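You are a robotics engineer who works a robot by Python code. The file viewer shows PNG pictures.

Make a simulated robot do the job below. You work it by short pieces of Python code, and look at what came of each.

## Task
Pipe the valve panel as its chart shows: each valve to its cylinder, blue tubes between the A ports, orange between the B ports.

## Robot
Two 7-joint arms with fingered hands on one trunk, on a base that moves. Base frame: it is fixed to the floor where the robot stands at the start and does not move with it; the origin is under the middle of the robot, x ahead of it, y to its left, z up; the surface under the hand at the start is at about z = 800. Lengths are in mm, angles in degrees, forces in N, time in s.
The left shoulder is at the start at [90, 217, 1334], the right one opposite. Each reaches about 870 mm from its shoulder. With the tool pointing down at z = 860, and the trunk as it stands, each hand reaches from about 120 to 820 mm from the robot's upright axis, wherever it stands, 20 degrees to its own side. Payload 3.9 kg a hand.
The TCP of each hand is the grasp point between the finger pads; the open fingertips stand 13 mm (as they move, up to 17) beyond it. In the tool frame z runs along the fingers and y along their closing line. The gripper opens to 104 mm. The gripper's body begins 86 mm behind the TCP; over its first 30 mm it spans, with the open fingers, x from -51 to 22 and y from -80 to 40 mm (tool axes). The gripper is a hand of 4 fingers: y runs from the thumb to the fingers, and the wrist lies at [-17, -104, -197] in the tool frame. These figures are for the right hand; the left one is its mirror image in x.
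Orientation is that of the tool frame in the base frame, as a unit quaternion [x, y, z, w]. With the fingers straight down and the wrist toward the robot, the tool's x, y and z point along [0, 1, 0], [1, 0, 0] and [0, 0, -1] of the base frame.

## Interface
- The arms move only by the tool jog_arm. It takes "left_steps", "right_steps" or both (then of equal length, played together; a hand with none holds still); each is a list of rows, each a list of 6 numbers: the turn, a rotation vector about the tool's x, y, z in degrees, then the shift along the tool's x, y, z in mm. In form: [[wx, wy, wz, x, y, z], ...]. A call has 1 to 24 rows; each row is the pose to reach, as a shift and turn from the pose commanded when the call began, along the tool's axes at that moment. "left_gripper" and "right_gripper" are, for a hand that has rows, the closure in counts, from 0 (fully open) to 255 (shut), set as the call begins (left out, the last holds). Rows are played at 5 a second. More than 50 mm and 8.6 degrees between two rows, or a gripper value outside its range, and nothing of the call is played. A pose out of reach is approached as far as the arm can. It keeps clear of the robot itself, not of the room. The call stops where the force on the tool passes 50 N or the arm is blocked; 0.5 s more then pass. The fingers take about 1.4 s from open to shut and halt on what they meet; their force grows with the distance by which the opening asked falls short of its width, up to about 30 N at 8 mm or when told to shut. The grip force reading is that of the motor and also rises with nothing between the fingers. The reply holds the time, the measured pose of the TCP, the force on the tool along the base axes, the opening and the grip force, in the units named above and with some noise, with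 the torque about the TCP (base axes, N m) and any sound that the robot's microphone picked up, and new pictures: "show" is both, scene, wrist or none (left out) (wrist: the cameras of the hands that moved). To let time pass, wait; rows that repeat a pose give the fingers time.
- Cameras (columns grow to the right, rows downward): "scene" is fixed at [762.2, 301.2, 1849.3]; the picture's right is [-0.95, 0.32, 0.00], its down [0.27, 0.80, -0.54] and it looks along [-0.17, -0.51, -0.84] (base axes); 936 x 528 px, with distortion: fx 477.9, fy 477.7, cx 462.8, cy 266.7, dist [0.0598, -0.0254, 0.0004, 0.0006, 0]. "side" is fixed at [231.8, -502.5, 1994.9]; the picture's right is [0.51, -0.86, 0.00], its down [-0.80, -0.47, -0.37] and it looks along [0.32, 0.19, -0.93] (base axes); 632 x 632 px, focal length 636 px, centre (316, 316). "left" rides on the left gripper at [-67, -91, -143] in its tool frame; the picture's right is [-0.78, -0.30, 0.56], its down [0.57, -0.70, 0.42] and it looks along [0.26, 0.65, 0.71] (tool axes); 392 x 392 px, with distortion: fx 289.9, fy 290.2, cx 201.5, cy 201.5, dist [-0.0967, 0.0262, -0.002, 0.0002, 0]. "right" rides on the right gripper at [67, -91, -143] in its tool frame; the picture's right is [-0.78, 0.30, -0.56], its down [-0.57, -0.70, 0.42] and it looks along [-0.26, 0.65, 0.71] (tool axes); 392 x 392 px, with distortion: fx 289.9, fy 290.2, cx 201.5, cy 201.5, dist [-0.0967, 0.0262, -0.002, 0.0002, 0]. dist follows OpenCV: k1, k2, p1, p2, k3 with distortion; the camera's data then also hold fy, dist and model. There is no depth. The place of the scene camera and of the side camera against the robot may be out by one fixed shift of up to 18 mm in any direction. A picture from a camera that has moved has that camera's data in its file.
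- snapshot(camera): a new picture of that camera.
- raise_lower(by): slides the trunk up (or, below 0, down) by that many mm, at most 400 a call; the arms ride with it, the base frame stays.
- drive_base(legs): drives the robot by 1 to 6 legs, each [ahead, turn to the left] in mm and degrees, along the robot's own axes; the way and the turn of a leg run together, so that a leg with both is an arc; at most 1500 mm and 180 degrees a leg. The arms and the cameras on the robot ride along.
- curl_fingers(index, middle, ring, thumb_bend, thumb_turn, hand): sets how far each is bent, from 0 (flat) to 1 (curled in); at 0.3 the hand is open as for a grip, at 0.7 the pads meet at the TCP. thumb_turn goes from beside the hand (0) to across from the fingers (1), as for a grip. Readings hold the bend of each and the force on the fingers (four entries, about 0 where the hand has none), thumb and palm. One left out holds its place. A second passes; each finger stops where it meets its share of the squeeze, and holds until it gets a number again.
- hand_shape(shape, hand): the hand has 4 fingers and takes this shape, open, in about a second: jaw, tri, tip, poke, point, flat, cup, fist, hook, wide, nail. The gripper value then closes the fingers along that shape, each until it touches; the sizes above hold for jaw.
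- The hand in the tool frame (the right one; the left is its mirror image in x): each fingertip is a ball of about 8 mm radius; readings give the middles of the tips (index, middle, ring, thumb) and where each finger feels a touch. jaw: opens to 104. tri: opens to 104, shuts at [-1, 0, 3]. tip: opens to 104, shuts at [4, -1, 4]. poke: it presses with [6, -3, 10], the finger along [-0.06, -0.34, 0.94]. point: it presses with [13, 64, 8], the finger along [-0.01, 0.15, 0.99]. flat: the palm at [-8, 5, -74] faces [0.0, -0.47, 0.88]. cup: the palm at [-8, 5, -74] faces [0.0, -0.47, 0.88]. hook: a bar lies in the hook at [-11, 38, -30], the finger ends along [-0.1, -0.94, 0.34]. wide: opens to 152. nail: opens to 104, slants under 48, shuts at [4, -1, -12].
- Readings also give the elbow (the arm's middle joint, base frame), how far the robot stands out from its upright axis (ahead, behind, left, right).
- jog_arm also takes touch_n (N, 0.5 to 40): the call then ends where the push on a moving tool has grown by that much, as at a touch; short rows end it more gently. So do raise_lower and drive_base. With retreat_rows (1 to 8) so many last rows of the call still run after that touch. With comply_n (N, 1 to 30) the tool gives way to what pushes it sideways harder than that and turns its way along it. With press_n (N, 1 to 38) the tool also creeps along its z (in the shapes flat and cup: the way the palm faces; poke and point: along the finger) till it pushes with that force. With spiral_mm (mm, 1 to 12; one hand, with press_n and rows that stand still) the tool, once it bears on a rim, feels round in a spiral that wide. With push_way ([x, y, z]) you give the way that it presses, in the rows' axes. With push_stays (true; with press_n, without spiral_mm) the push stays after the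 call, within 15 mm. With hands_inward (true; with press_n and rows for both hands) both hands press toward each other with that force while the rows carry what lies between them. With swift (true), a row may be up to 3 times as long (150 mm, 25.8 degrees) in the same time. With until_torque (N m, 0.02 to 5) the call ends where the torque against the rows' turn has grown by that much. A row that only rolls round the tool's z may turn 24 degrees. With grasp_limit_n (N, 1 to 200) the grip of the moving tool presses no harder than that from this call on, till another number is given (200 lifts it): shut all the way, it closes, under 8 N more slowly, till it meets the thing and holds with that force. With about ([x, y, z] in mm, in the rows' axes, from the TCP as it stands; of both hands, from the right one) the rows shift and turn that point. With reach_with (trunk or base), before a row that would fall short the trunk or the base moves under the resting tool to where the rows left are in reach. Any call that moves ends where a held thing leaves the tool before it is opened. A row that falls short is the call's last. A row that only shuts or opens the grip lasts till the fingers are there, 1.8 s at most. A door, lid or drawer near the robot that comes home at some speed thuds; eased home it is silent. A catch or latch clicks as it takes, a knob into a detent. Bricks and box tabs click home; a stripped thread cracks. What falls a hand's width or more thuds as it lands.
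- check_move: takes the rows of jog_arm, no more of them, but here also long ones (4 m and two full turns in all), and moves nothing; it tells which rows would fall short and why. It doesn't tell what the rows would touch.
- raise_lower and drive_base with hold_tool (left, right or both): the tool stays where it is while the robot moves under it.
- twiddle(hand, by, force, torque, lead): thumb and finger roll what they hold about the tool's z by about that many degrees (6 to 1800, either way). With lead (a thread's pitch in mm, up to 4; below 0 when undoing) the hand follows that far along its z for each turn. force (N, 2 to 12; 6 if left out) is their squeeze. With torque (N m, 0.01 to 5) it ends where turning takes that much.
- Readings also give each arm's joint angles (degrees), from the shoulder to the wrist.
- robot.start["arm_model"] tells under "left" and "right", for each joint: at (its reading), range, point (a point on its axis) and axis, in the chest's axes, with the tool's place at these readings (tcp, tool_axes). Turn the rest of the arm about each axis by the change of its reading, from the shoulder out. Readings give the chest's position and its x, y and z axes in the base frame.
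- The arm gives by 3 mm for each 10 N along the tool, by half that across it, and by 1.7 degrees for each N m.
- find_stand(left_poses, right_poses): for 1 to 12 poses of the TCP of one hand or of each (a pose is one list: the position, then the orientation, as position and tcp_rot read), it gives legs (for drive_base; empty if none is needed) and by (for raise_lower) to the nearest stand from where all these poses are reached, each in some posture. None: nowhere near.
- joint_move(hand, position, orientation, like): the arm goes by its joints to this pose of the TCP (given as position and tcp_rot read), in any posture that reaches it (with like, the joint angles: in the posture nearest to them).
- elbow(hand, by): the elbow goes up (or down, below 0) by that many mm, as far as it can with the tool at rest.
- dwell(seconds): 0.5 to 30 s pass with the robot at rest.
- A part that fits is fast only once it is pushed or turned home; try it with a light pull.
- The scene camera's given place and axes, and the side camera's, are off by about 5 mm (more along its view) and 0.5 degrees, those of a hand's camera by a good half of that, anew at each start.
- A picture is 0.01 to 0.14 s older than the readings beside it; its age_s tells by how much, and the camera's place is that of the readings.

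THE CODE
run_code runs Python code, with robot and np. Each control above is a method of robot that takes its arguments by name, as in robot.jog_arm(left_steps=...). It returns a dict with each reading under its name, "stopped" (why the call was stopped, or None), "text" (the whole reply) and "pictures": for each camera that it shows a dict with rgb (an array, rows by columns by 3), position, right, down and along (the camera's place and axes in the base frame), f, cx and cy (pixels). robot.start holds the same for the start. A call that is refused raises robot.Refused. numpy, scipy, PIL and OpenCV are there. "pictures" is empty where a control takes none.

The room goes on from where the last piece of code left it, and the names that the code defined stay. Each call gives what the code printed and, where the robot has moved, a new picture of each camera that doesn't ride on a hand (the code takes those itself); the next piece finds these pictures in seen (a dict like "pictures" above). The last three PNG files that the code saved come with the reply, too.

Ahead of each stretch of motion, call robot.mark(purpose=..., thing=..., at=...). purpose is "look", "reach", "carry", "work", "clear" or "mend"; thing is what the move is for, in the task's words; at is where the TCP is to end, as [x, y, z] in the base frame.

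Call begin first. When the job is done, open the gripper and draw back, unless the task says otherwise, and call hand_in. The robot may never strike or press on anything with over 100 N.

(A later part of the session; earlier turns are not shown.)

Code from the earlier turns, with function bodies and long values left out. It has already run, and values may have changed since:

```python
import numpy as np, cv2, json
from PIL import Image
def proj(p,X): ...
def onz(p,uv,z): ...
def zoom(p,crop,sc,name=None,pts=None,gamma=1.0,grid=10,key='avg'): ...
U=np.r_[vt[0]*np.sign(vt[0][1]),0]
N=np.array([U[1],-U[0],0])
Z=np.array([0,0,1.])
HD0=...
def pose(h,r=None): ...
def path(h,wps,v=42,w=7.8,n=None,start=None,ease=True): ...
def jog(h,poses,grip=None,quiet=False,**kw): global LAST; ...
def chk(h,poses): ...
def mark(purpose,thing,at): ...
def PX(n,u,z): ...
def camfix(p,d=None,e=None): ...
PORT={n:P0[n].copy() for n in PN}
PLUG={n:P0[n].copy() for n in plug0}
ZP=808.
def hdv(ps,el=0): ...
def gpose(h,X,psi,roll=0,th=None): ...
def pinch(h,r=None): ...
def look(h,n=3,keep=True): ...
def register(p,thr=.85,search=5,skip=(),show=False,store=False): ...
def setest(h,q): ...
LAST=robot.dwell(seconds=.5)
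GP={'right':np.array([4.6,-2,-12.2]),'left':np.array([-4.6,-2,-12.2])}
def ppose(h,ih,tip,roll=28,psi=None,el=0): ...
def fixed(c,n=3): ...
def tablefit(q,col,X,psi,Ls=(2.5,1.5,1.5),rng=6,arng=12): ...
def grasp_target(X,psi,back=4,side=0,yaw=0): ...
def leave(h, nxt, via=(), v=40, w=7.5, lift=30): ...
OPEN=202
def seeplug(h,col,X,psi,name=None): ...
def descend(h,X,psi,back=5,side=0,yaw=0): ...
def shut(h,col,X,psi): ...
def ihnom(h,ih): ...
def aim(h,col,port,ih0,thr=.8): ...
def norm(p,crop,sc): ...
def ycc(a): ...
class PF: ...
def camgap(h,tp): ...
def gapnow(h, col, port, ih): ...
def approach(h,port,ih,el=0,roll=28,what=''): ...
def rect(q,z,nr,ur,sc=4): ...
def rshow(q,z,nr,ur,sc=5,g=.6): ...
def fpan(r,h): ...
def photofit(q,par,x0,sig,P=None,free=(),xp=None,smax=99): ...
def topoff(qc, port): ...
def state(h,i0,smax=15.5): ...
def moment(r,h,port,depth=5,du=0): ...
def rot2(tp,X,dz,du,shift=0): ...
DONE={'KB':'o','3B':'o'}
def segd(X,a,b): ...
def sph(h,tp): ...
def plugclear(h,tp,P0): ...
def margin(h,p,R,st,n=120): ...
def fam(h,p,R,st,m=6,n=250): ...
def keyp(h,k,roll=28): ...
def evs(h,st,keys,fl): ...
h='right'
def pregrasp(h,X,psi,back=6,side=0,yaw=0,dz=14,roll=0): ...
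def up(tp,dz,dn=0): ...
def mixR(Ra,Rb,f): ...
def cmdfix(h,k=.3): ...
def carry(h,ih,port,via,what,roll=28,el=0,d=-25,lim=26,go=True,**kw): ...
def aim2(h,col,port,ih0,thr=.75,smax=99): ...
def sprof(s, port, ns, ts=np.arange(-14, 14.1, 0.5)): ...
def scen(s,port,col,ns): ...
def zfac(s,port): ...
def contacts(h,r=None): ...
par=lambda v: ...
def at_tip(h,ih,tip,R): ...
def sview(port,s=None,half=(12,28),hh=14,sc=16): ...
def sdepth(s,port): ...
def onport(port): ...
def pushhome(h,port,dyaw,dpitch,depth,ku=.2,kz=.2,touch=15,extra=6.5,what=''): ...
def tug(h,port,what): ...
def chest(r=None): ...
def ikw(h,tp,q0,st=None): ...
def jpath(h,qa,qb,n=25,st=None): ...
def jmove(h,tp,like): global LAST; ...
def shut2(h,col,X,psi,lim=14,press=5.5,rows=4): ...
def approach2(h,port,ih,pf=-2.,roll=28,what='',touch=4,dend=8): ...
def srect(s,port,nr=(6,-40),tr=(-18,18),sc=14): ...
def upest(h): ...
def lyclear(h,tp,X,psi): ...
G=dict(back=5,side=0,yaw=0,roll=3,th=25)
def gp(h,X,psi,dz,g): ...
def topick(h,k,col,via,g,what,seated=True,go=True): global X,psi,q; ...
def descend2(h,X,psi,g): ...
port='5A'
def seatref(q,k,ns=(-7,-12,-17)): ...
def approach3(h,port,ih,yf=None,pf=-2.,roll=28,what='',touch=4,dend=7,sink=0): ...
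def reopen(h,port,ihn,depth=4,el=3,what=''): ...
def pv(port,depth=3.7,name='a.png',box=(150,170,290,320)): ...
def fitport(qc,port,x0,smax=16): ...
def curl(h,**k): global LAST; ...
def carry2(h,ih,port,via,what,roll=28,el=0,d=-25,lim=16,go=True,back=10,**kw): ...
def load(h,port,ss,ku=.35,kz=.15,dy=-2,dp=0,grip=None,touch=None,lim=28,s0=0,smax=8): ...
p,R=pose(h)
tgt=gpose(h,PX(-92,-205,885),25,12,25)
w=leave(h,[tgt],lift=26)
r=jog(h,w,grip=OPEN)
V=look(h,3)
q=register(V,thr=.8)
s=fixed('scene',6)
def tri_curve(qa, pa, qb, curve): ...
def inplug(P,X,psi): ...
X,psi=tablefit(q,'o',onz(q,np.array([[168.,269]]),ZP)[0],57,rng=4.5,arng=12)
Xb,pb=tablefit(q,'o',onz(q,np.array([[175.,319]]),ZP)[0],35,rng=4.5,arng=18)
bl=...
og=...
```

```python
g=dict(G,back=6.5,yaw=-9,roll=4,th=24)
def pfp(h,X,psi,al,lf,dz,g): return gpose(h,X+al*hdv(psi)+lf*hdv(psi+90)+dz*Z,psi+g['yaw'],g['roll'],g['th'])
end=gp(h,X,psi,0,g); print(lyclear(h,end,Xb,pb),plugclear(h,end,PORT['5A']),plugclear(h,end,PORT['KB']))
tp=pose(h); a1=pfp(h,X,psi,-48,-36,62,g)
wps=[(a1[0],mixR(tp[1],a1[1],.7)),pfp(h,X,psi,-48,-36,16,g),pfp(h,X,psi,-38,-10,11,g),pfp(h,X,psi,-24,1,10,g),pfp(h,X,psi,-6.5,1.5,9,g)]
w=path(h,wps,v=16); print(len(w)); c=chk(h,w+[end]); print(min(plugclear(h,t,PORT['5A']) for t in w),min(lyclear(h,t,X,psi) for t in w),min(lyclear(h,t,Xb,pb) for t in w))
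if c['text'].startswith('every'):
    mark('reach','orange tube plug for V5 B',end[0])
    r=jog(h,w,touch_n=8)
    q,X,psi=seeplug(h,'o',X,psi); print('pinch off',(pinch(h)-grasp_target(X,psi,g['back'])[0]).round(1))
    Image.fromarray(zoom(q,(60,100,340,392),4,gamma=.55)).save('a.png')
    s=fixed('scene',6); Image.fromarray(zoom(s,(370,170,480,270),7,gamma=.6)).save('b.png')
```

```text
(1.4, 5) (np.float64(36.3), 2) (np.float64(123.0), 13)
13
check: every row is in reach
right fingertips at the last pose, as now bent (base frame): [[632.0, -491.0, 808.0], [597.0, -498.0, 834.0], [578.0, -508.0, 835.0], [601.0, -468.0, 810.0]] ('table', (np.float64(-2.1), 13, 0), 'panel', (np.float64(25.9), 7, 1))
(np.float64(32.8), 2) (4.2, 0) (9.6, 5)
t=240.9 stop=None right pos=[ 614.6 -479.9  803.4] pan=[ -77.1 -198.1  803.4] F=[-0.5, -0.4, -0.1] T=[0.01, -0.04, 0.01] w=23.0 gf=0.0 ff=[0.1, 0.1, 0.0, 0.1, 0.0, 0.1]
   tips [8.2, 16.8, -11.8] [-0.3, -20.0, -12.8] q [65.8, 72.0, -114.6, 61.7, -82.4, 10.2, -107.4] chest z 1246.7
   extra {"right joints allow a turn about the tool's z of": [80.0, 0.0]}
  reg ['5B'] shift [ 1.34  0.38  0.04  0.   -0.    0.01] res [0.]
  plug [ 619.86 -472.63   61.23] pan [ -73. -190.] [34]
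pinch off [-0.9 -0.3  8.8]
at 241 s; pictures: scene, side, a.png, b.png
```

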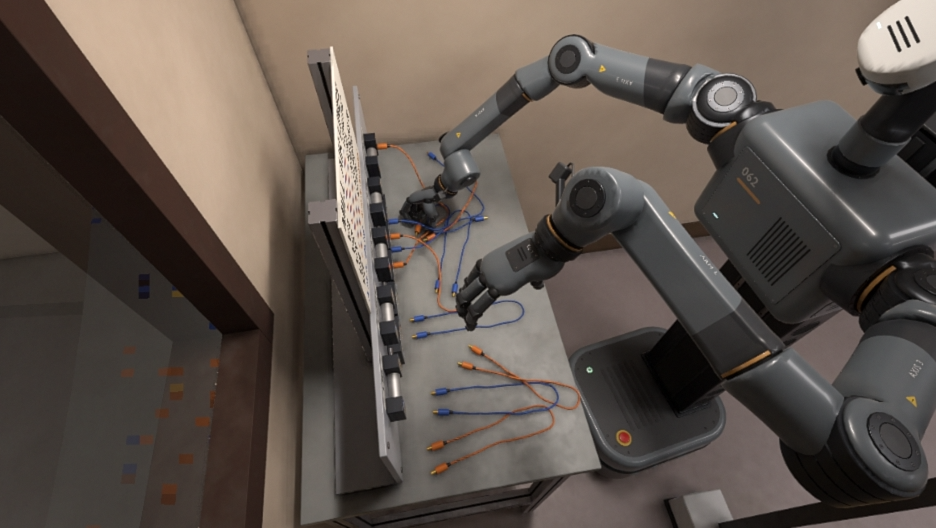

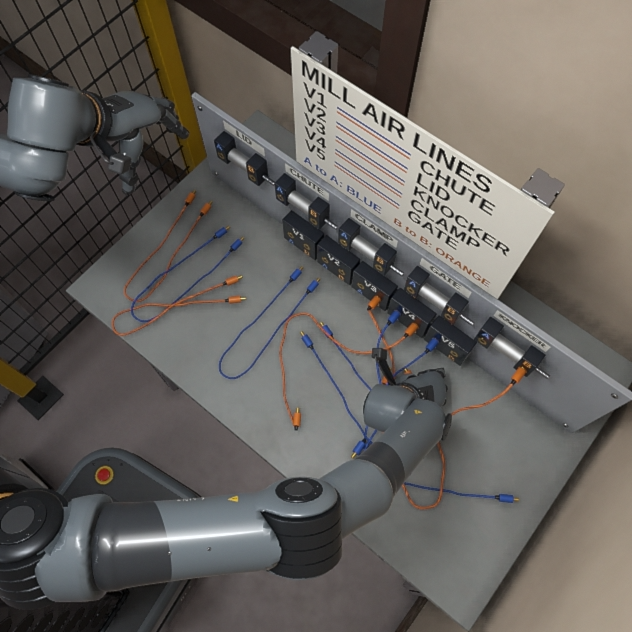

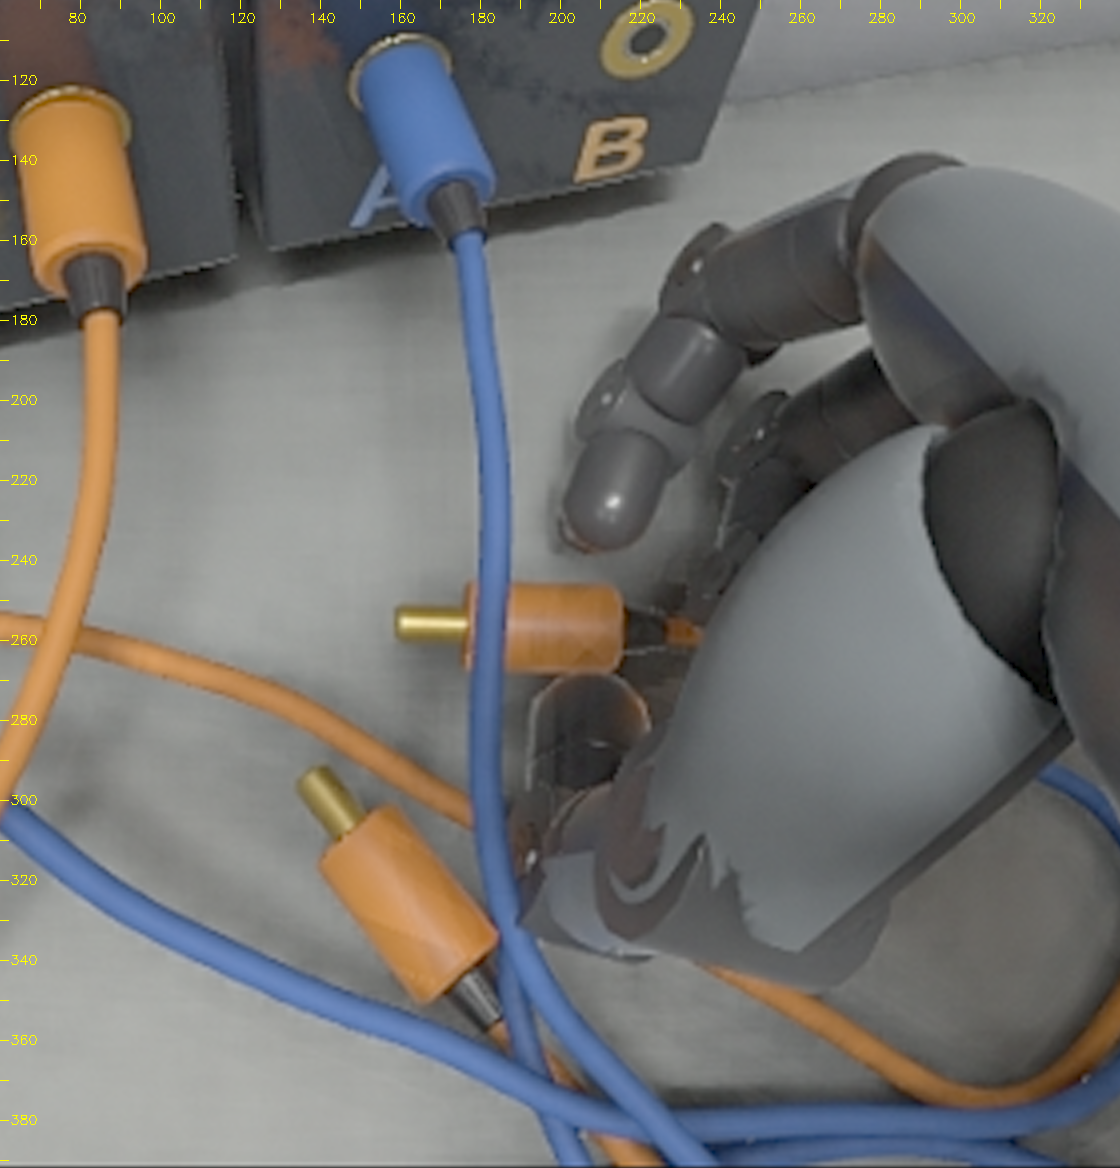

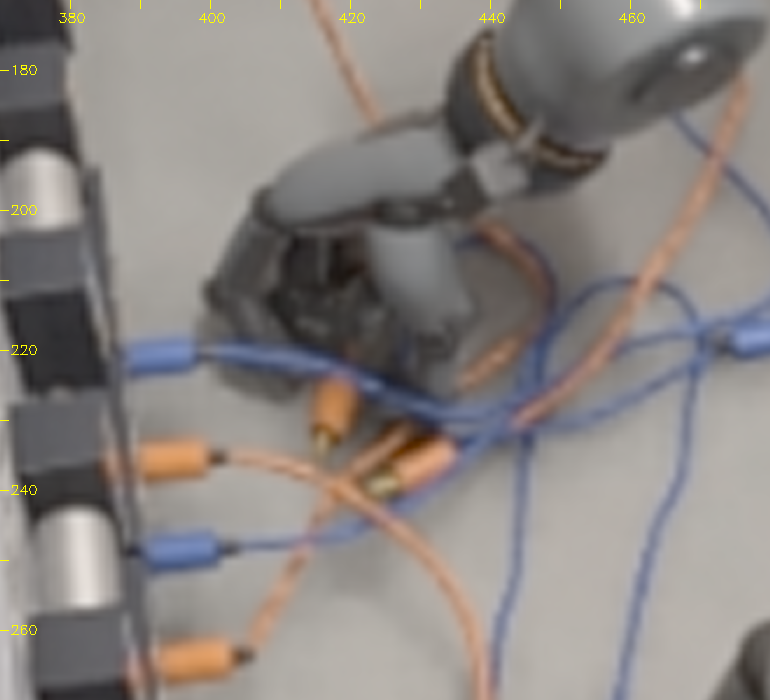

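```python
def descend2(h,X,psi,g):
    z0=pinch(h)[2]-ZP
    r=jog(h,[gp(h,X,psi,dz,g) for dz in(9,5,2.5,.8,-.8,-2.4,-4,-5.2) if dz<z0-1.5],touch_n=3)
    print('   pinch height',round(pinch(h)[2]-ZP,1),'off',(pinch(h)-grasp_target(X,psi,g['back'],g['side'])[0])[:2].round(1),r.get(h+'_touch'))
    return r
r=descend2(h,X,psi,g)
if pinch(h)[2]-ZP<2.2:
    q,ih,im=shut2(h,'o',X,psi,lim=16); Image.fromarray(np.hstack([im,cv2.resize(q['rgb'],(540,540))])).save('a.png'); print(LAST['right_touch'])
```

```text
t=242.7 stop=stopped in row 6 (right hand): the force on the tool changed by as much as was asked; the commanded pose now lies on the row's line, as far along as the tool got right pos=[ 615.4 -477.3  795.3] pan=[ -76.7 -195.4  795.3] F=[0.1, -0.4, 1.4] T=[-0.02, 0.0, 0.02] w=21.7 gf=0.0 ff=[1.0, 0.0, 0.0, 0.1, 0.0, 0.0]
   tips [8.2, 16.8, -11.8] [1.2, -19.6, -13.3] q [61.8, 71.2, -110.1, 59.4, -77.2, 10.6, -115.6] chest z 1246.7
   extra {'right_touch': [[3.8, 21.9, -5.2], None, None, None], "right joints allow a turn about the tool's z of": [70.0, 0.0], 'stopped in row 6 (right hand)': "the force on the tool changed by as much as was asked; the commanded pose now lies on the row's line, as far along as the tool got"}
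   pinch height 0.1 off [-1.8  1. ] [[3.8, 21.9, -5.2], None, None, None]
t=244.8 stop=None right pos=[ 616.8 -477.4  796.4] pan=[ -75.3 -195.3  796.4] F=[0.9, 1.9, 6.9] T=[0.04, 0.11, -0.04] w=7.0 gf=16.1 ff=[14.4, 0.0, 0.0, 0.1, 18.1, 0.0]
   tips [8.1, 7.0, -12.8] [-0.3, -15.0, -14.4] q [61.0, 70.9, -109.3, 58.7, -76.3, 10.7, -116.7] chest z 1245.7
   extra {'left_mean force': [0.16, 0.14, 0.29], 'right_mean force': [0.2, 1.13, 5.58], 'right_touch': [[5.7, 2.8, -10.6], None, None, [0.9, -9.1, -9.9]], "right joints allow a turn about the tool's z of": [70.0, 0.0]}
  plug [ 617.39 -471.37   57.46] pan [ -76. -189.] [24]
  gripped [ 5.2   3.74 -0.94  5.13  0.7 ] [array([ 0.7, -5. , -1.3]), array([-0.9,  7.6, -3.2])]
[[5.7, 2.8, -10.6], None, None, [0.9, -9.1, -9.9]]
at 245 s; pictures: scene, side, a.png
```

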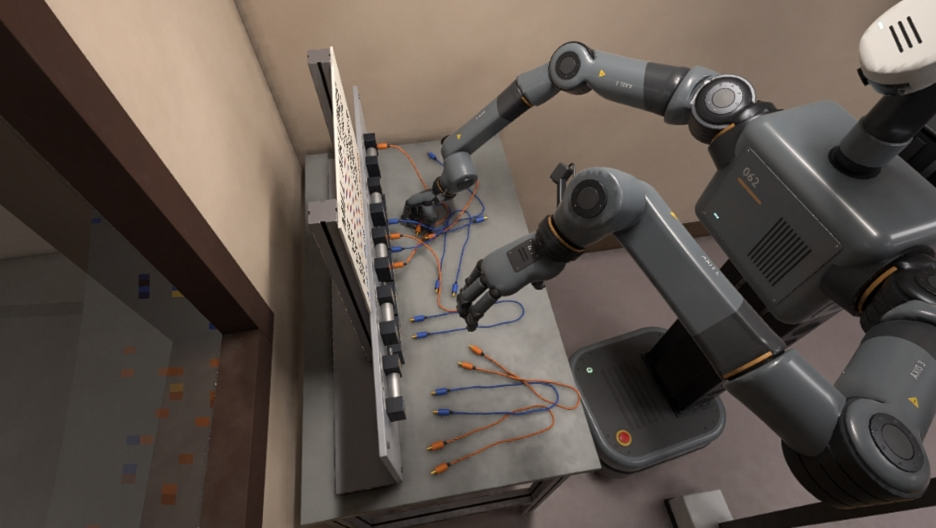

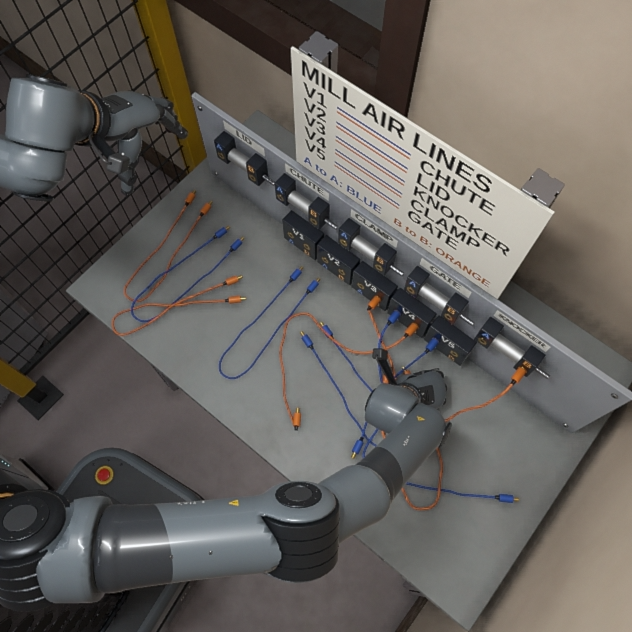

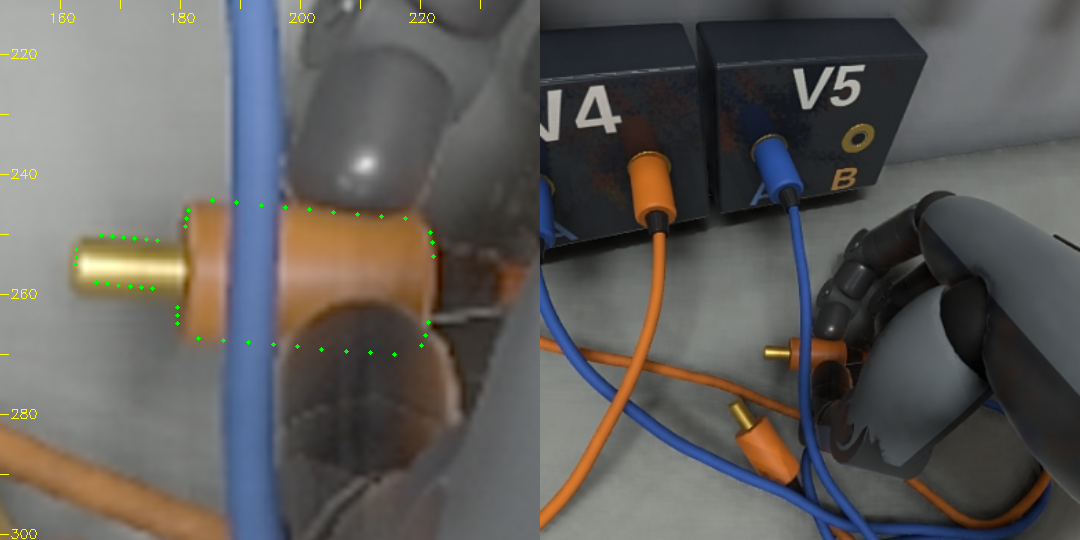

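```python
port='5B'; ih=np.array([5.2,2.6,-1.2,7,-2.]); p,R=pose(h)
tgt=ppose(h,ih,PORT[port]-25*N,28); 
def gw(n,u,z,R): return PX(n,u,z)-R@GP[h],R
head=[(p+4*Z,R),(p+10*Z-6*hdv(57),R)]
w=head+path(h,[gw(-78,-238,822,mixR(R,tgt[1],.12)),gw(-70,-256,842,mixR(R,tgt[1],.55)),tgt],start=head[-1],v=22); print(len(w)); c=chk(h,w)
cmdfix(h); mark('carry','orange tube to V5 B',tgt[0])
r=jog(h,w,grip=255,grasp_limit_n=16)
print(contacts(h)); ih[2]=.8*upest(h); ih[4]=0
q,ih,im=aim2(h,'o',port,ih); Image.fromarray(im).save('a.png'); seatref(q,'5A')
s=fixed('scene',10); Image.fromarray(srect(s,port,nr=(-10,-50))).save('b.png'); print('pin',scen(s,port,'p',[-25,-27,-29,-31]))
```

```text
14
check: every row is in reach
right fingertips at the last pose, as now bent (base frame): [[630.0, -528.0, 850.0], [599.0, -520.0, 885.0], [582.0, -509.0, 888.0], [633.0, -507.0, 860.0]] ('table', (np.float64(2.5), 0, 0), 'panel', (np.float64(25.9), 13, 18))
t=248.1 stop=None right pos=[ 630.7 -513.6  840.7] pan=[ -56.1 -228.9  840.7] F=[0.0, -0.7, -0.2] T=[0.04, 0.01, -0.01] w=5.4 gf=16.1 ff=[14.5, 0.0, 0.0, 0.0, 14.3, 0.1]
   tips [7.4, 8.6, -12.5] [-1.0, -13.7, -12.9] q [71.6, 65.5, -116.7, 47.6, -63.6, 45.5, -58.3] chest z 1245.5
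   extra {'right_touch': [[5.0, 3.2, -9.3], None, None, [1.6, -9.0, -11.0]], "right joints allow a turn about the tool's z of": [30.0, -50.0]}
[array([ 0.5, -5.3, -2.8]), array([-0.7,  7.4, -1.9])]
  reg ['5B'] shift [-0.11  0.64 -0.01  0.01  0.    0.  ] res [0.]
  edge [ 4.5  3.6 -1.9 10.9  0.9] photo [ 5.03  3.29 -1.88 14.23  1.67] rms 2.2 
  tip rel port [-28.74   2.76  -0.62] axis [4.9 6.5]
   5A seen at du,width [(np.float64(0.24), np.float32(14.4)), (np.float64(0.37), np.float32(14.3)), (np.float64(0.4), np.float32(14.2))] rear end n -23.9
pin [(4.7, 7), (4.9, 15), (4.9, 24), (5.0, 33)]
at 248 s; pictures: scene, side, a.png, b.png
```

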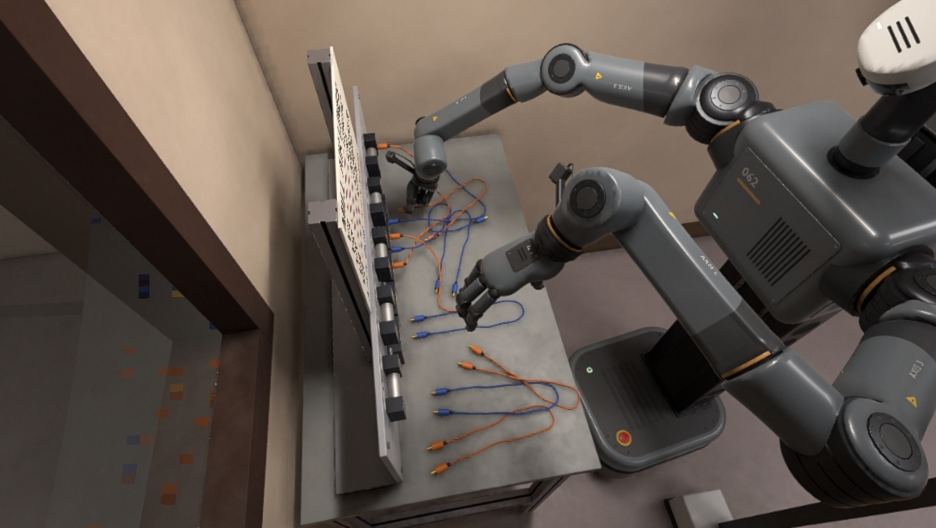

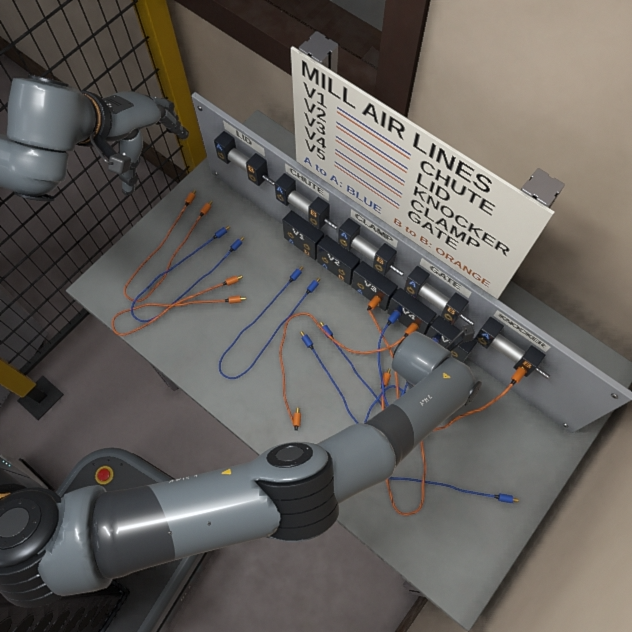

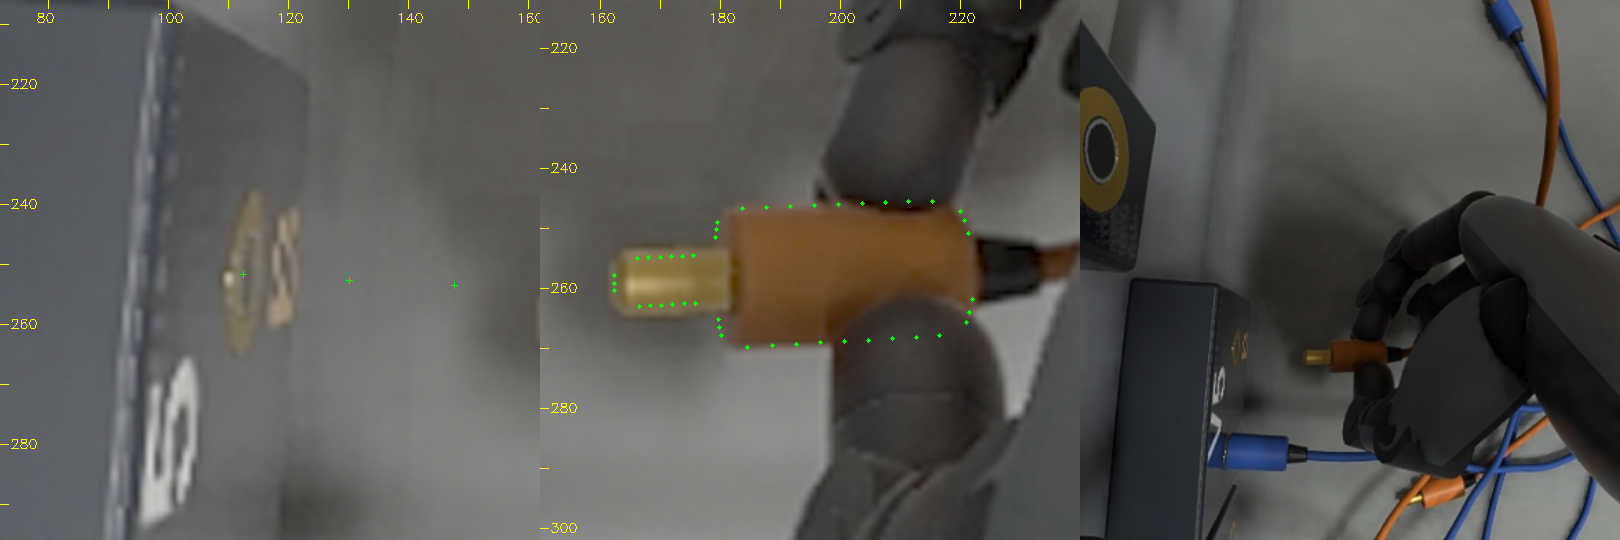

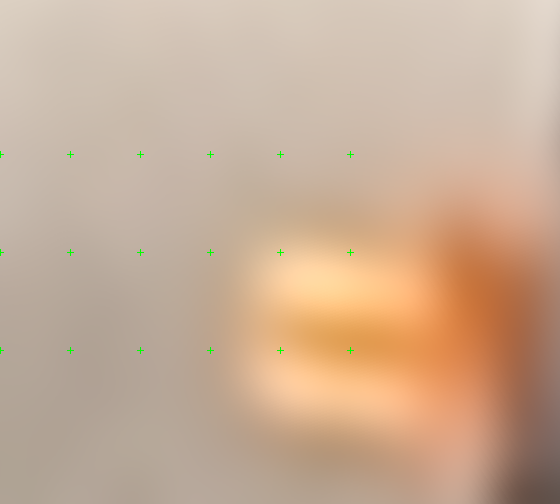

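```python
import inspect
p_keep=(np.array(LAST[h+'_position']).copy(),np.array(LAST[h+'_tcp_rot']).copy())
q,x,im=aim2(h,'o',port,ih)
print(seatref(q,'5A'))
s=fixed('scene',10); print(scen(s,port,'p',(-30,-32,-34,-36)), zfac(s,port))
print(contacts(h))
Image.fromarray(im).save('a.png')
Image.fromarray(s['rgb']).save('b.png')
```

```text
reg ['5B'] shift [-0.33  0.46 -0.05  0.01  0.    0.  ] res [0.]
  edge [ 4.5  3.4 -1.9 15.5  2.9] photo [ 5.02  3.26 -1.88 14.13  1.48] rms 2.3 
  tip rel port [-28.7    2.77  -0.99] axis [4.9 6.3]
   5A seen at du,width [(np.float64(0.15), np.float32(14.4)), (np.float64(0.3), np.float32(14.3)), (np.float64(0.32), np.float32(14.3))] rear end n -23.9
0.25666666666666665
[(4.9, 29), (4.9, 36), (5.0, 39), (5.0, 38)] [-0.84092797  0.05977988]
[array([ 0.5, -5.3, -2.8]), array([-0.7,  7.4, -1.9])]
at 248 s; pictures: a.png, b.png
```

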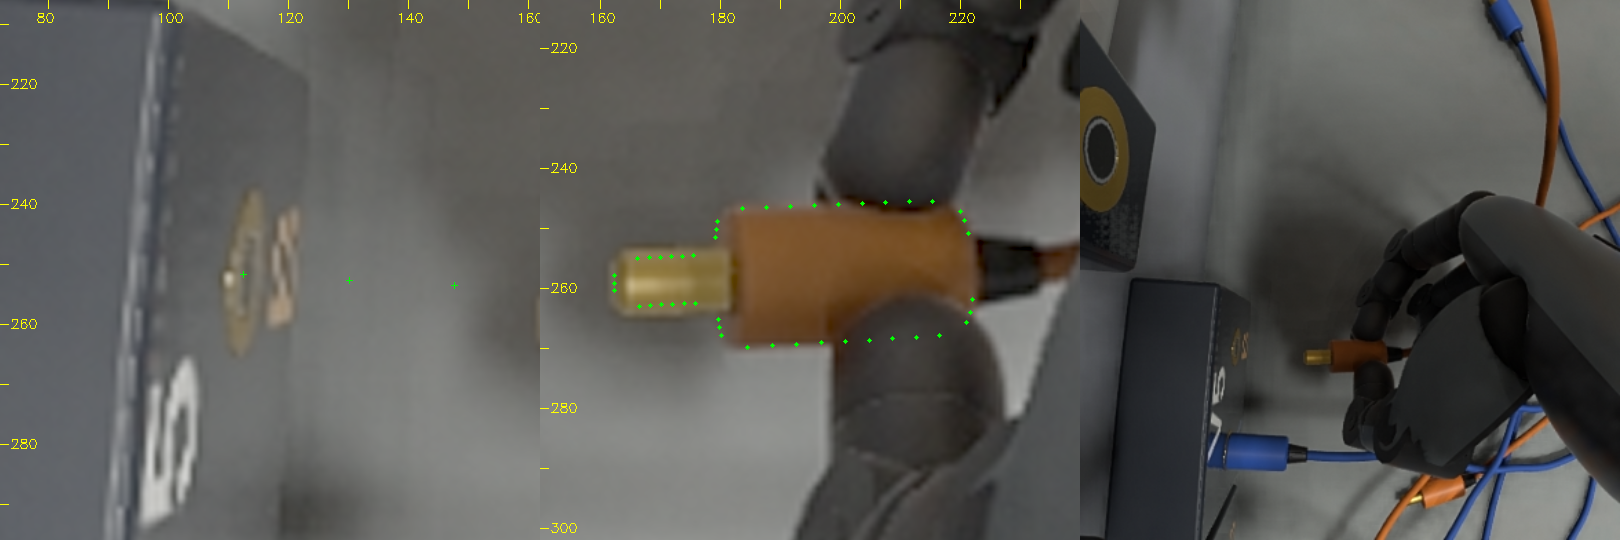

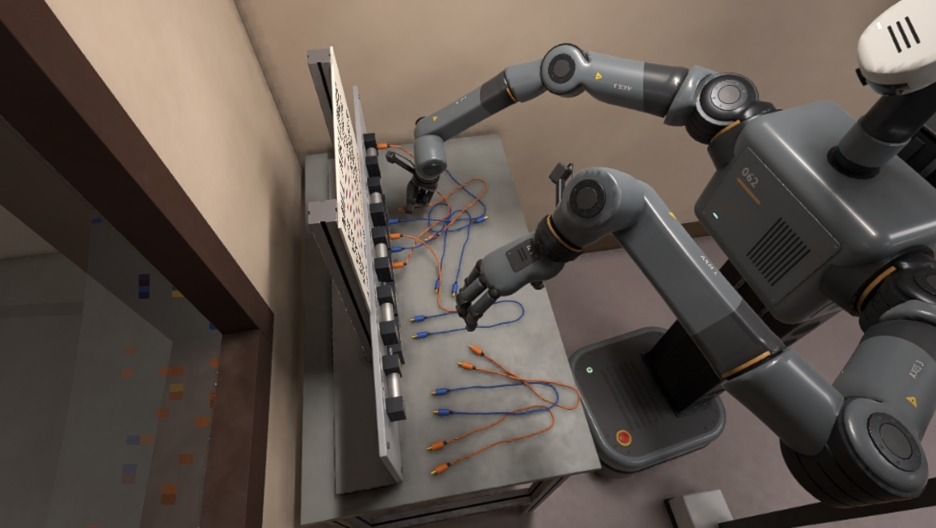

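```python
ih=x.copy()
LAST[h+'_position']-=.26*U+1.0*Z
r,ihf=approach3(h,port,ih,yf=11,pf=-3,what='orange tube into V5 port B',touch=5,sink=1.0,dend=8.4)
moment(r,h,port,depth=3); print(contacts(h))
xs,im=state(h,ihf); Image.fromarray(im).save('a.png')
```

```text
last row 19.3 at home ('cam n max', np.float64(21.6), 'z', np.float64(1026.0), np.float64(1056.0), 'u', np.float64(-238.0)) ('table', (np.float64(36.8), 0, 1), 'panel', (np.float64(0.8), 0, 5))
t=250.6 stop=stopped in row 10 (right hand): the force on the tool changed by as much as was asked; the commanded pose now lies on the row's line, as far along as the tool got right pos=[ 661.4 -518.3  845.2] pan=[ -25.  -228.9  845.2] F=[-3.0, -1.3, -0.9] T=[0.06, 0.0, -0.04] w=4.9 gf=16.0 ff=[14.3, 0.0, 0.0, 0.0, 14.3, 0.0]
   tips [7.4, 8.6, -12.5] [-1.9, -12.8, -14.6] q [68.8, 57.5, -114.2, 32.8, -58.7, 51.3, -60.9] chest z 1245.5
   extra {'right_touch': [[4.6, 3.6, -11.0], None, None, [0.4, -8.3, -11.5]], "right joints allow a turn about the tool's z of": [10.0, -50.0], 'stopped in row 10 (right hand)': "the force on the tool changed by as much as was asked; the commanded pose now lies on the row's line, as far along as the tool got"}
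   F n,u,z [-2.8 -1.7 -0.9] moment about tip n,u,z [40. 12. 15.] []
[array([-0.6, -5.5, -1.4]), array([-2.1,  7. , -2. ])]
   fit [ 3.78  3.35 -1.88 10.67 -5.83] 2.2 axis [ 1.1 -2.1] [[0.6 0.  0.2]] 10.8
at 251 s; pictures: scene, side, a.png
```

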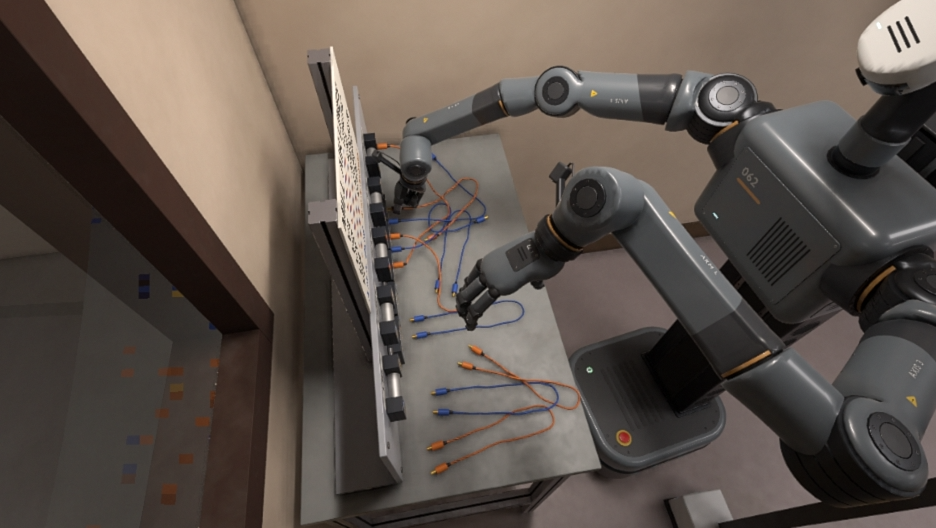

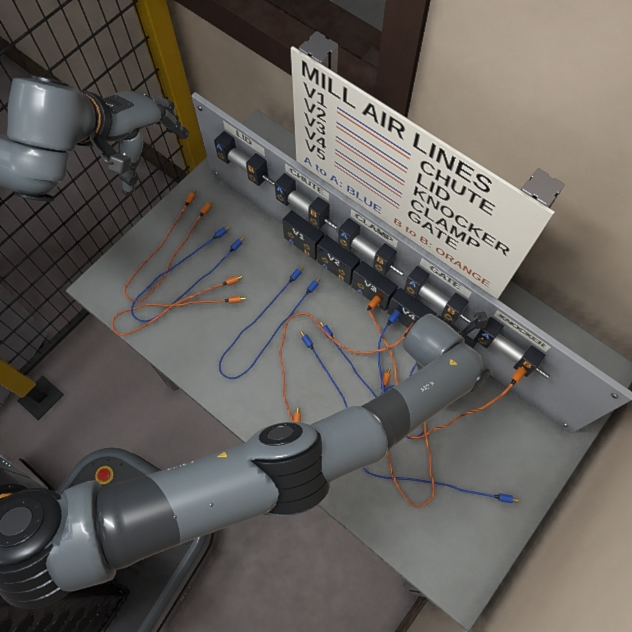

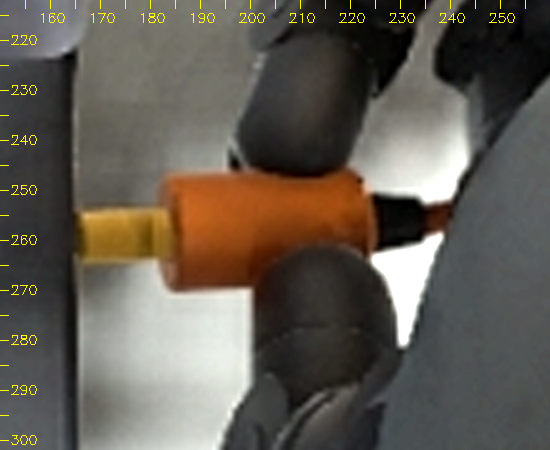

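```python
s=fixed('scene',10); print(scen(s,port,'p',(-3,-5,-7,-9)),scen(s,port,'o',(-12,-14,-16)))
qc=pv(port,0.6)
Image.fromarray(srect(s,port)).save('b.png')
print(seatref(qc,'5A'))
print(LAST['text'])
```

```text
[(0.1, 29), (0.4, 28), (0.7, 26), (1.1, 23)] [(2.0, 11), (2.2, 8), (2.2, 4)]
   5A seen at du,width [(np.float64(-0.24), np.float32(13.6)), (np.float64(-0.16), np.float32(13.7)), (np.float64(0.5), np.float32(12.5))] rear end n -22.4
0.033333333333333326
t: 250.6
left_position: [587.1, -5.5, 1217.4]
left_tcp_rot: [0.706, 0.708, 0.001, -0.001]
left_ft_force: [-0.7, 0.4, -0.5]
left_wrist_torque: [0.01, -0.01, 0.02]
left_gripper_width: 103.6
left_grip_force: 0.0
left_shape: jaw
left_bend: [0.3, 0.3, 0.3, 0.3, 0.98]
left_finger forces: [0.1, 0.1, 0.0, 0.0, 0.1, 0.1]
left_fingertips: [[-12.6, 59.3, 3.6], [11.6, 59.9, 4.4], [34.8, 60.1, 0.6], [0.3, -60.2, 1.1]]
left_joint angles: [93.5, 48.0, -65.7, 107.7, 68.1, -89.9, 78.6]
left_elbow: [355.0, 328.5, 1330.9]
right_position: [661.4, -518.3, 845.2]
right_tcp_rot: [0.901, -0.319, 0.204, -0.209]
right_ft_force: [-3.0, -1.3, -0.9]
right_wrist_torque: [0.06, 0.0, -0.04]
right_gripper_width: 4.9
right_grip_force: 16.0
right_shape: nail
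right_bend: [0.75, 1.0, 1.0, 0.5, 1.0]
right_finger forces: [14.3, 0.0, 0.0, 0.0, 14.3, 0.0]
right_fingertips: [[7.4, 8.6, -12.5], [-10.3, -2.2, -56.4], [-29.7, -4.5, -64.2], [-1.9, -12.8, -14.6]]
right_touch: [[4.6, 3.6, -11.0], -, -, [0.4, -8.3, -11.5]]
right_joint angles: [68.8, 57.5, -114.2, 32.8, -58.7, 51.3, -60.9]
right_elbow: [304.9, -408.9, 1213.6]
right joints allow a turn about the tool's z of: [10.0, -50.0]
trunk travel left (down, up): [-699.0, 241.0]
robot x, y, heading: [2.9, 2.1, -0.0]
stands out: [699.0, 235.0, 388.0, 584.0]
chest position: [-0.6, -0.3, 1245.5]
chest axes: [[1.0, -0.0001, 0.0002], [0.0001, 1.0, 0.0002], [-0.0002, -0.0002, 1.0]]
stopped in row 10 (right hand): the force on the tool changed by as much as was asked; the commanded pose now lies on the row's line, as far along as the tool got
at 251 s; pictures: a.png, b.png
```

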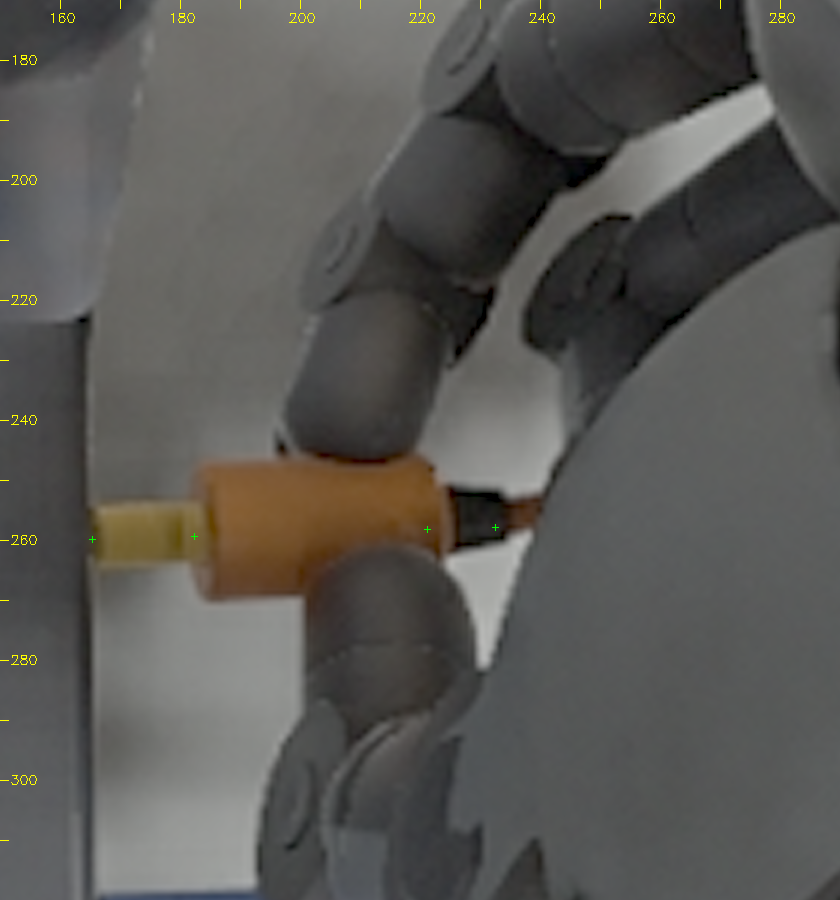

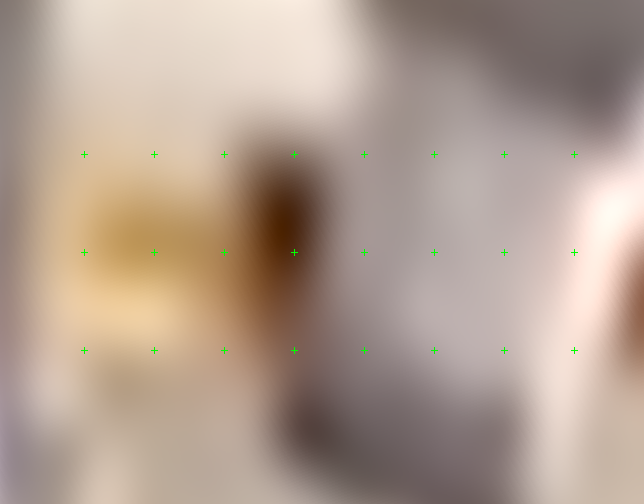

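```python
p,R=pose(h); cmdfix(h,.2)
mark('mend','orange tube into V5 port B',p-3*N-1.0*Z)
r=jog(h,[(p-1.6*N,R),(p-3*N-1.0*Z,R)])
print(contacts(h),fpan(r,h))
xs,im=state(h,xs,smax=99); 
s=fixed('scene',12); print(scen(s,port,'p',(-3,-5,-7,-9,-11)))
V=look(h,4,keep=False); qc=camfix(V); qc['tp']=V['tcp']; print(seatref(qc,'5A'))
Image.fromarray(np.hstack([cv2.resize(srect(s,port),(644,504)),cv2.resize(im,(616,504))])).save('b.png')
```

```text
t=251.6 stop=None right pos=[ 658.2 -518.6  842.9] pan=[ -28.1 -229.7  842.9] F=[0.1, -0.3, -0.8] T=[0.0, -0.02, 0.03] w=4.3 gf=16.5 ff=[15.7, 0.0, 0.0, 0.1, 16.6, 0.0]
   tips [7.4, 8.6, -12.5] [-3.1, -13.3, -13.2] q [68.9, 58.4, -114.3, 34.4, -59.1, 50.7, -60.4] chest z 1245.5
   extra {'right_touch': [[4.6, 3.1, -12.0], None, None, [-0.5, -7.7, -10.1]], "right joints allow a turn about the tool's z of": [10.0, -50.0]}
[array([-1. , -5. , -0.5]), array([-2.5,  6.6, -3.7])] [ 0.1 -0.3 -0.8]
   fit [ 4.34  3.02 -1.88 14.02 -0.75] 2.1 axis [1.7 3.8] [[-1.7 -0.6  0.7]] 8.4
[(0.6, 36), (0.7, 48), (0.9, 55), (1.0, 55), (1.0, 50)]
   5A seen at du,width [(np.float64(-0.25), np.float32(13.9)), (np.float64(-0.16), np.float32(13.9)), (np.float64(-0.1), np.float32(13.7))] rear end n -23.2
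-0.17
at 252 s; pictures: scene, side, b.png
```

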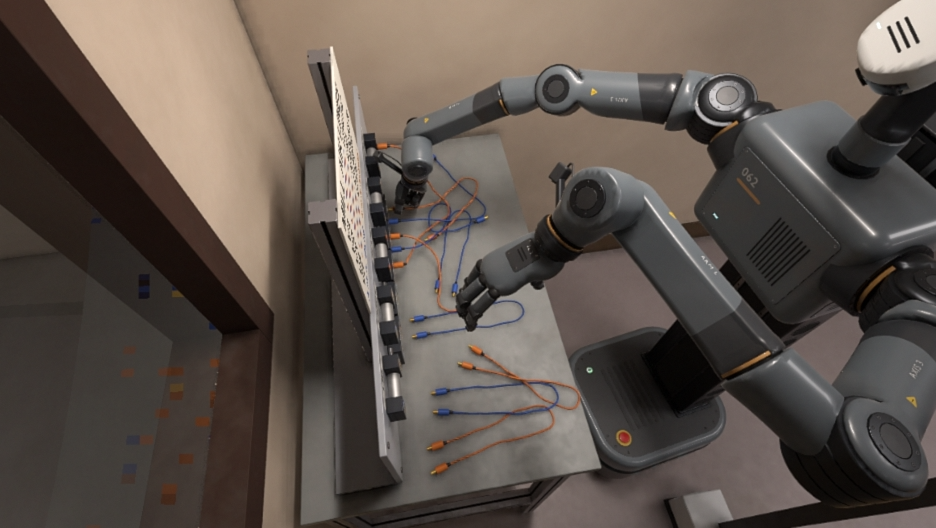

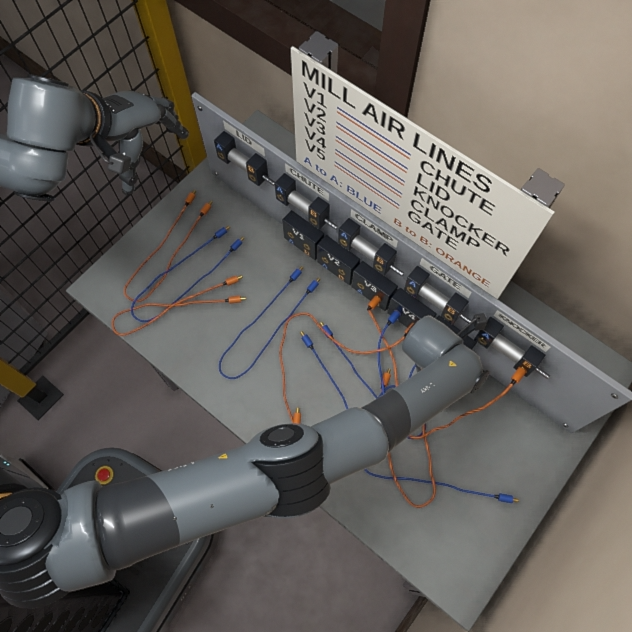

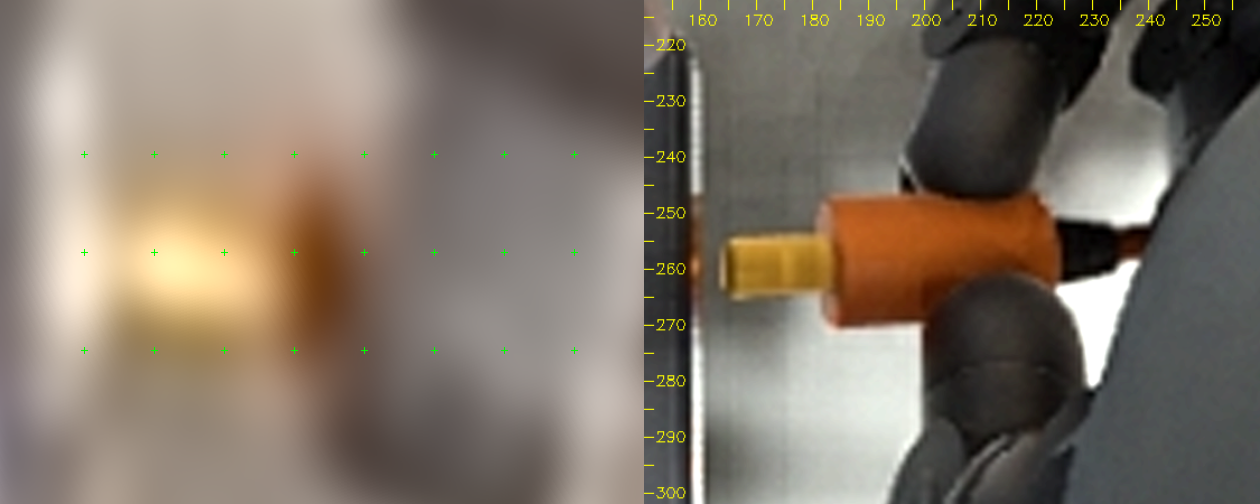

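```python
p,R=pose(h)
mark('work','orange tube into V5 port B',p+12.4*N)
off=.4*U+.2*Z
r=jog(h,[(p+d*N+off+max(0,d-3.5)*.3*Z,R) for d in (.8,1.8,2.8,3.8,4.8,5.8,6.8,7.8,8.8)],touch_n=3.5)
moment(r,h,port,depth=3); print(contacts(h))
xs,im=state(h,xs); Image.fromarray(im).save('a.png')
```

```text
t=254.0 stop=stopped in row 9 (right hand): the force on the tool changed by as much as was asked; the commanded pose now lies on the row's line, as far along as the tool got right pos=[ 663.1 -518.7  844.2] pan=[ -23.3 -229.   844.2] F=[0.0, 0.1, -0.7] T=[-0.01, -0.02, -0.02] w=4.6 gf=16.2 ff=[15.8, 0.1, 0.1, 0.1, 14.3, 0.0]
   tips [7.4, 8.6, -12.5] [-3.1, -13.3, -13.2] q [68.4, 56.8, -113.8, 31.5, -58.4, 51.7, -61.6] chest z 1245.5
   extra {'right_touch': [[5.4, 3.0, -9.7], None, None, [0.5, -7.6, -10.1]], "right joints allow a turn about the tool's z of": [10.0, -50.0], 'stopped in row 9 (right hand)': "the force on the tool changed by as much as was asked; the commanded pose now lies on the row's line, as far along as the tool got"}
   F n,u,z [-0.   0.1 -0.7] moment about tip n,u,z [ -7. -40. -23.] []
[array([ 0.7, -5.1, -2.2]), array([-1.6,  6.3, -3.3])]
   fit [ 4.08  3.02 -1.88 12.49 -0.04] 1.6 axis [0.  3.8] [[ 3.  -0.6  1.6]] 13.4
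at 254 s; pictures: scene, side, a.png
```

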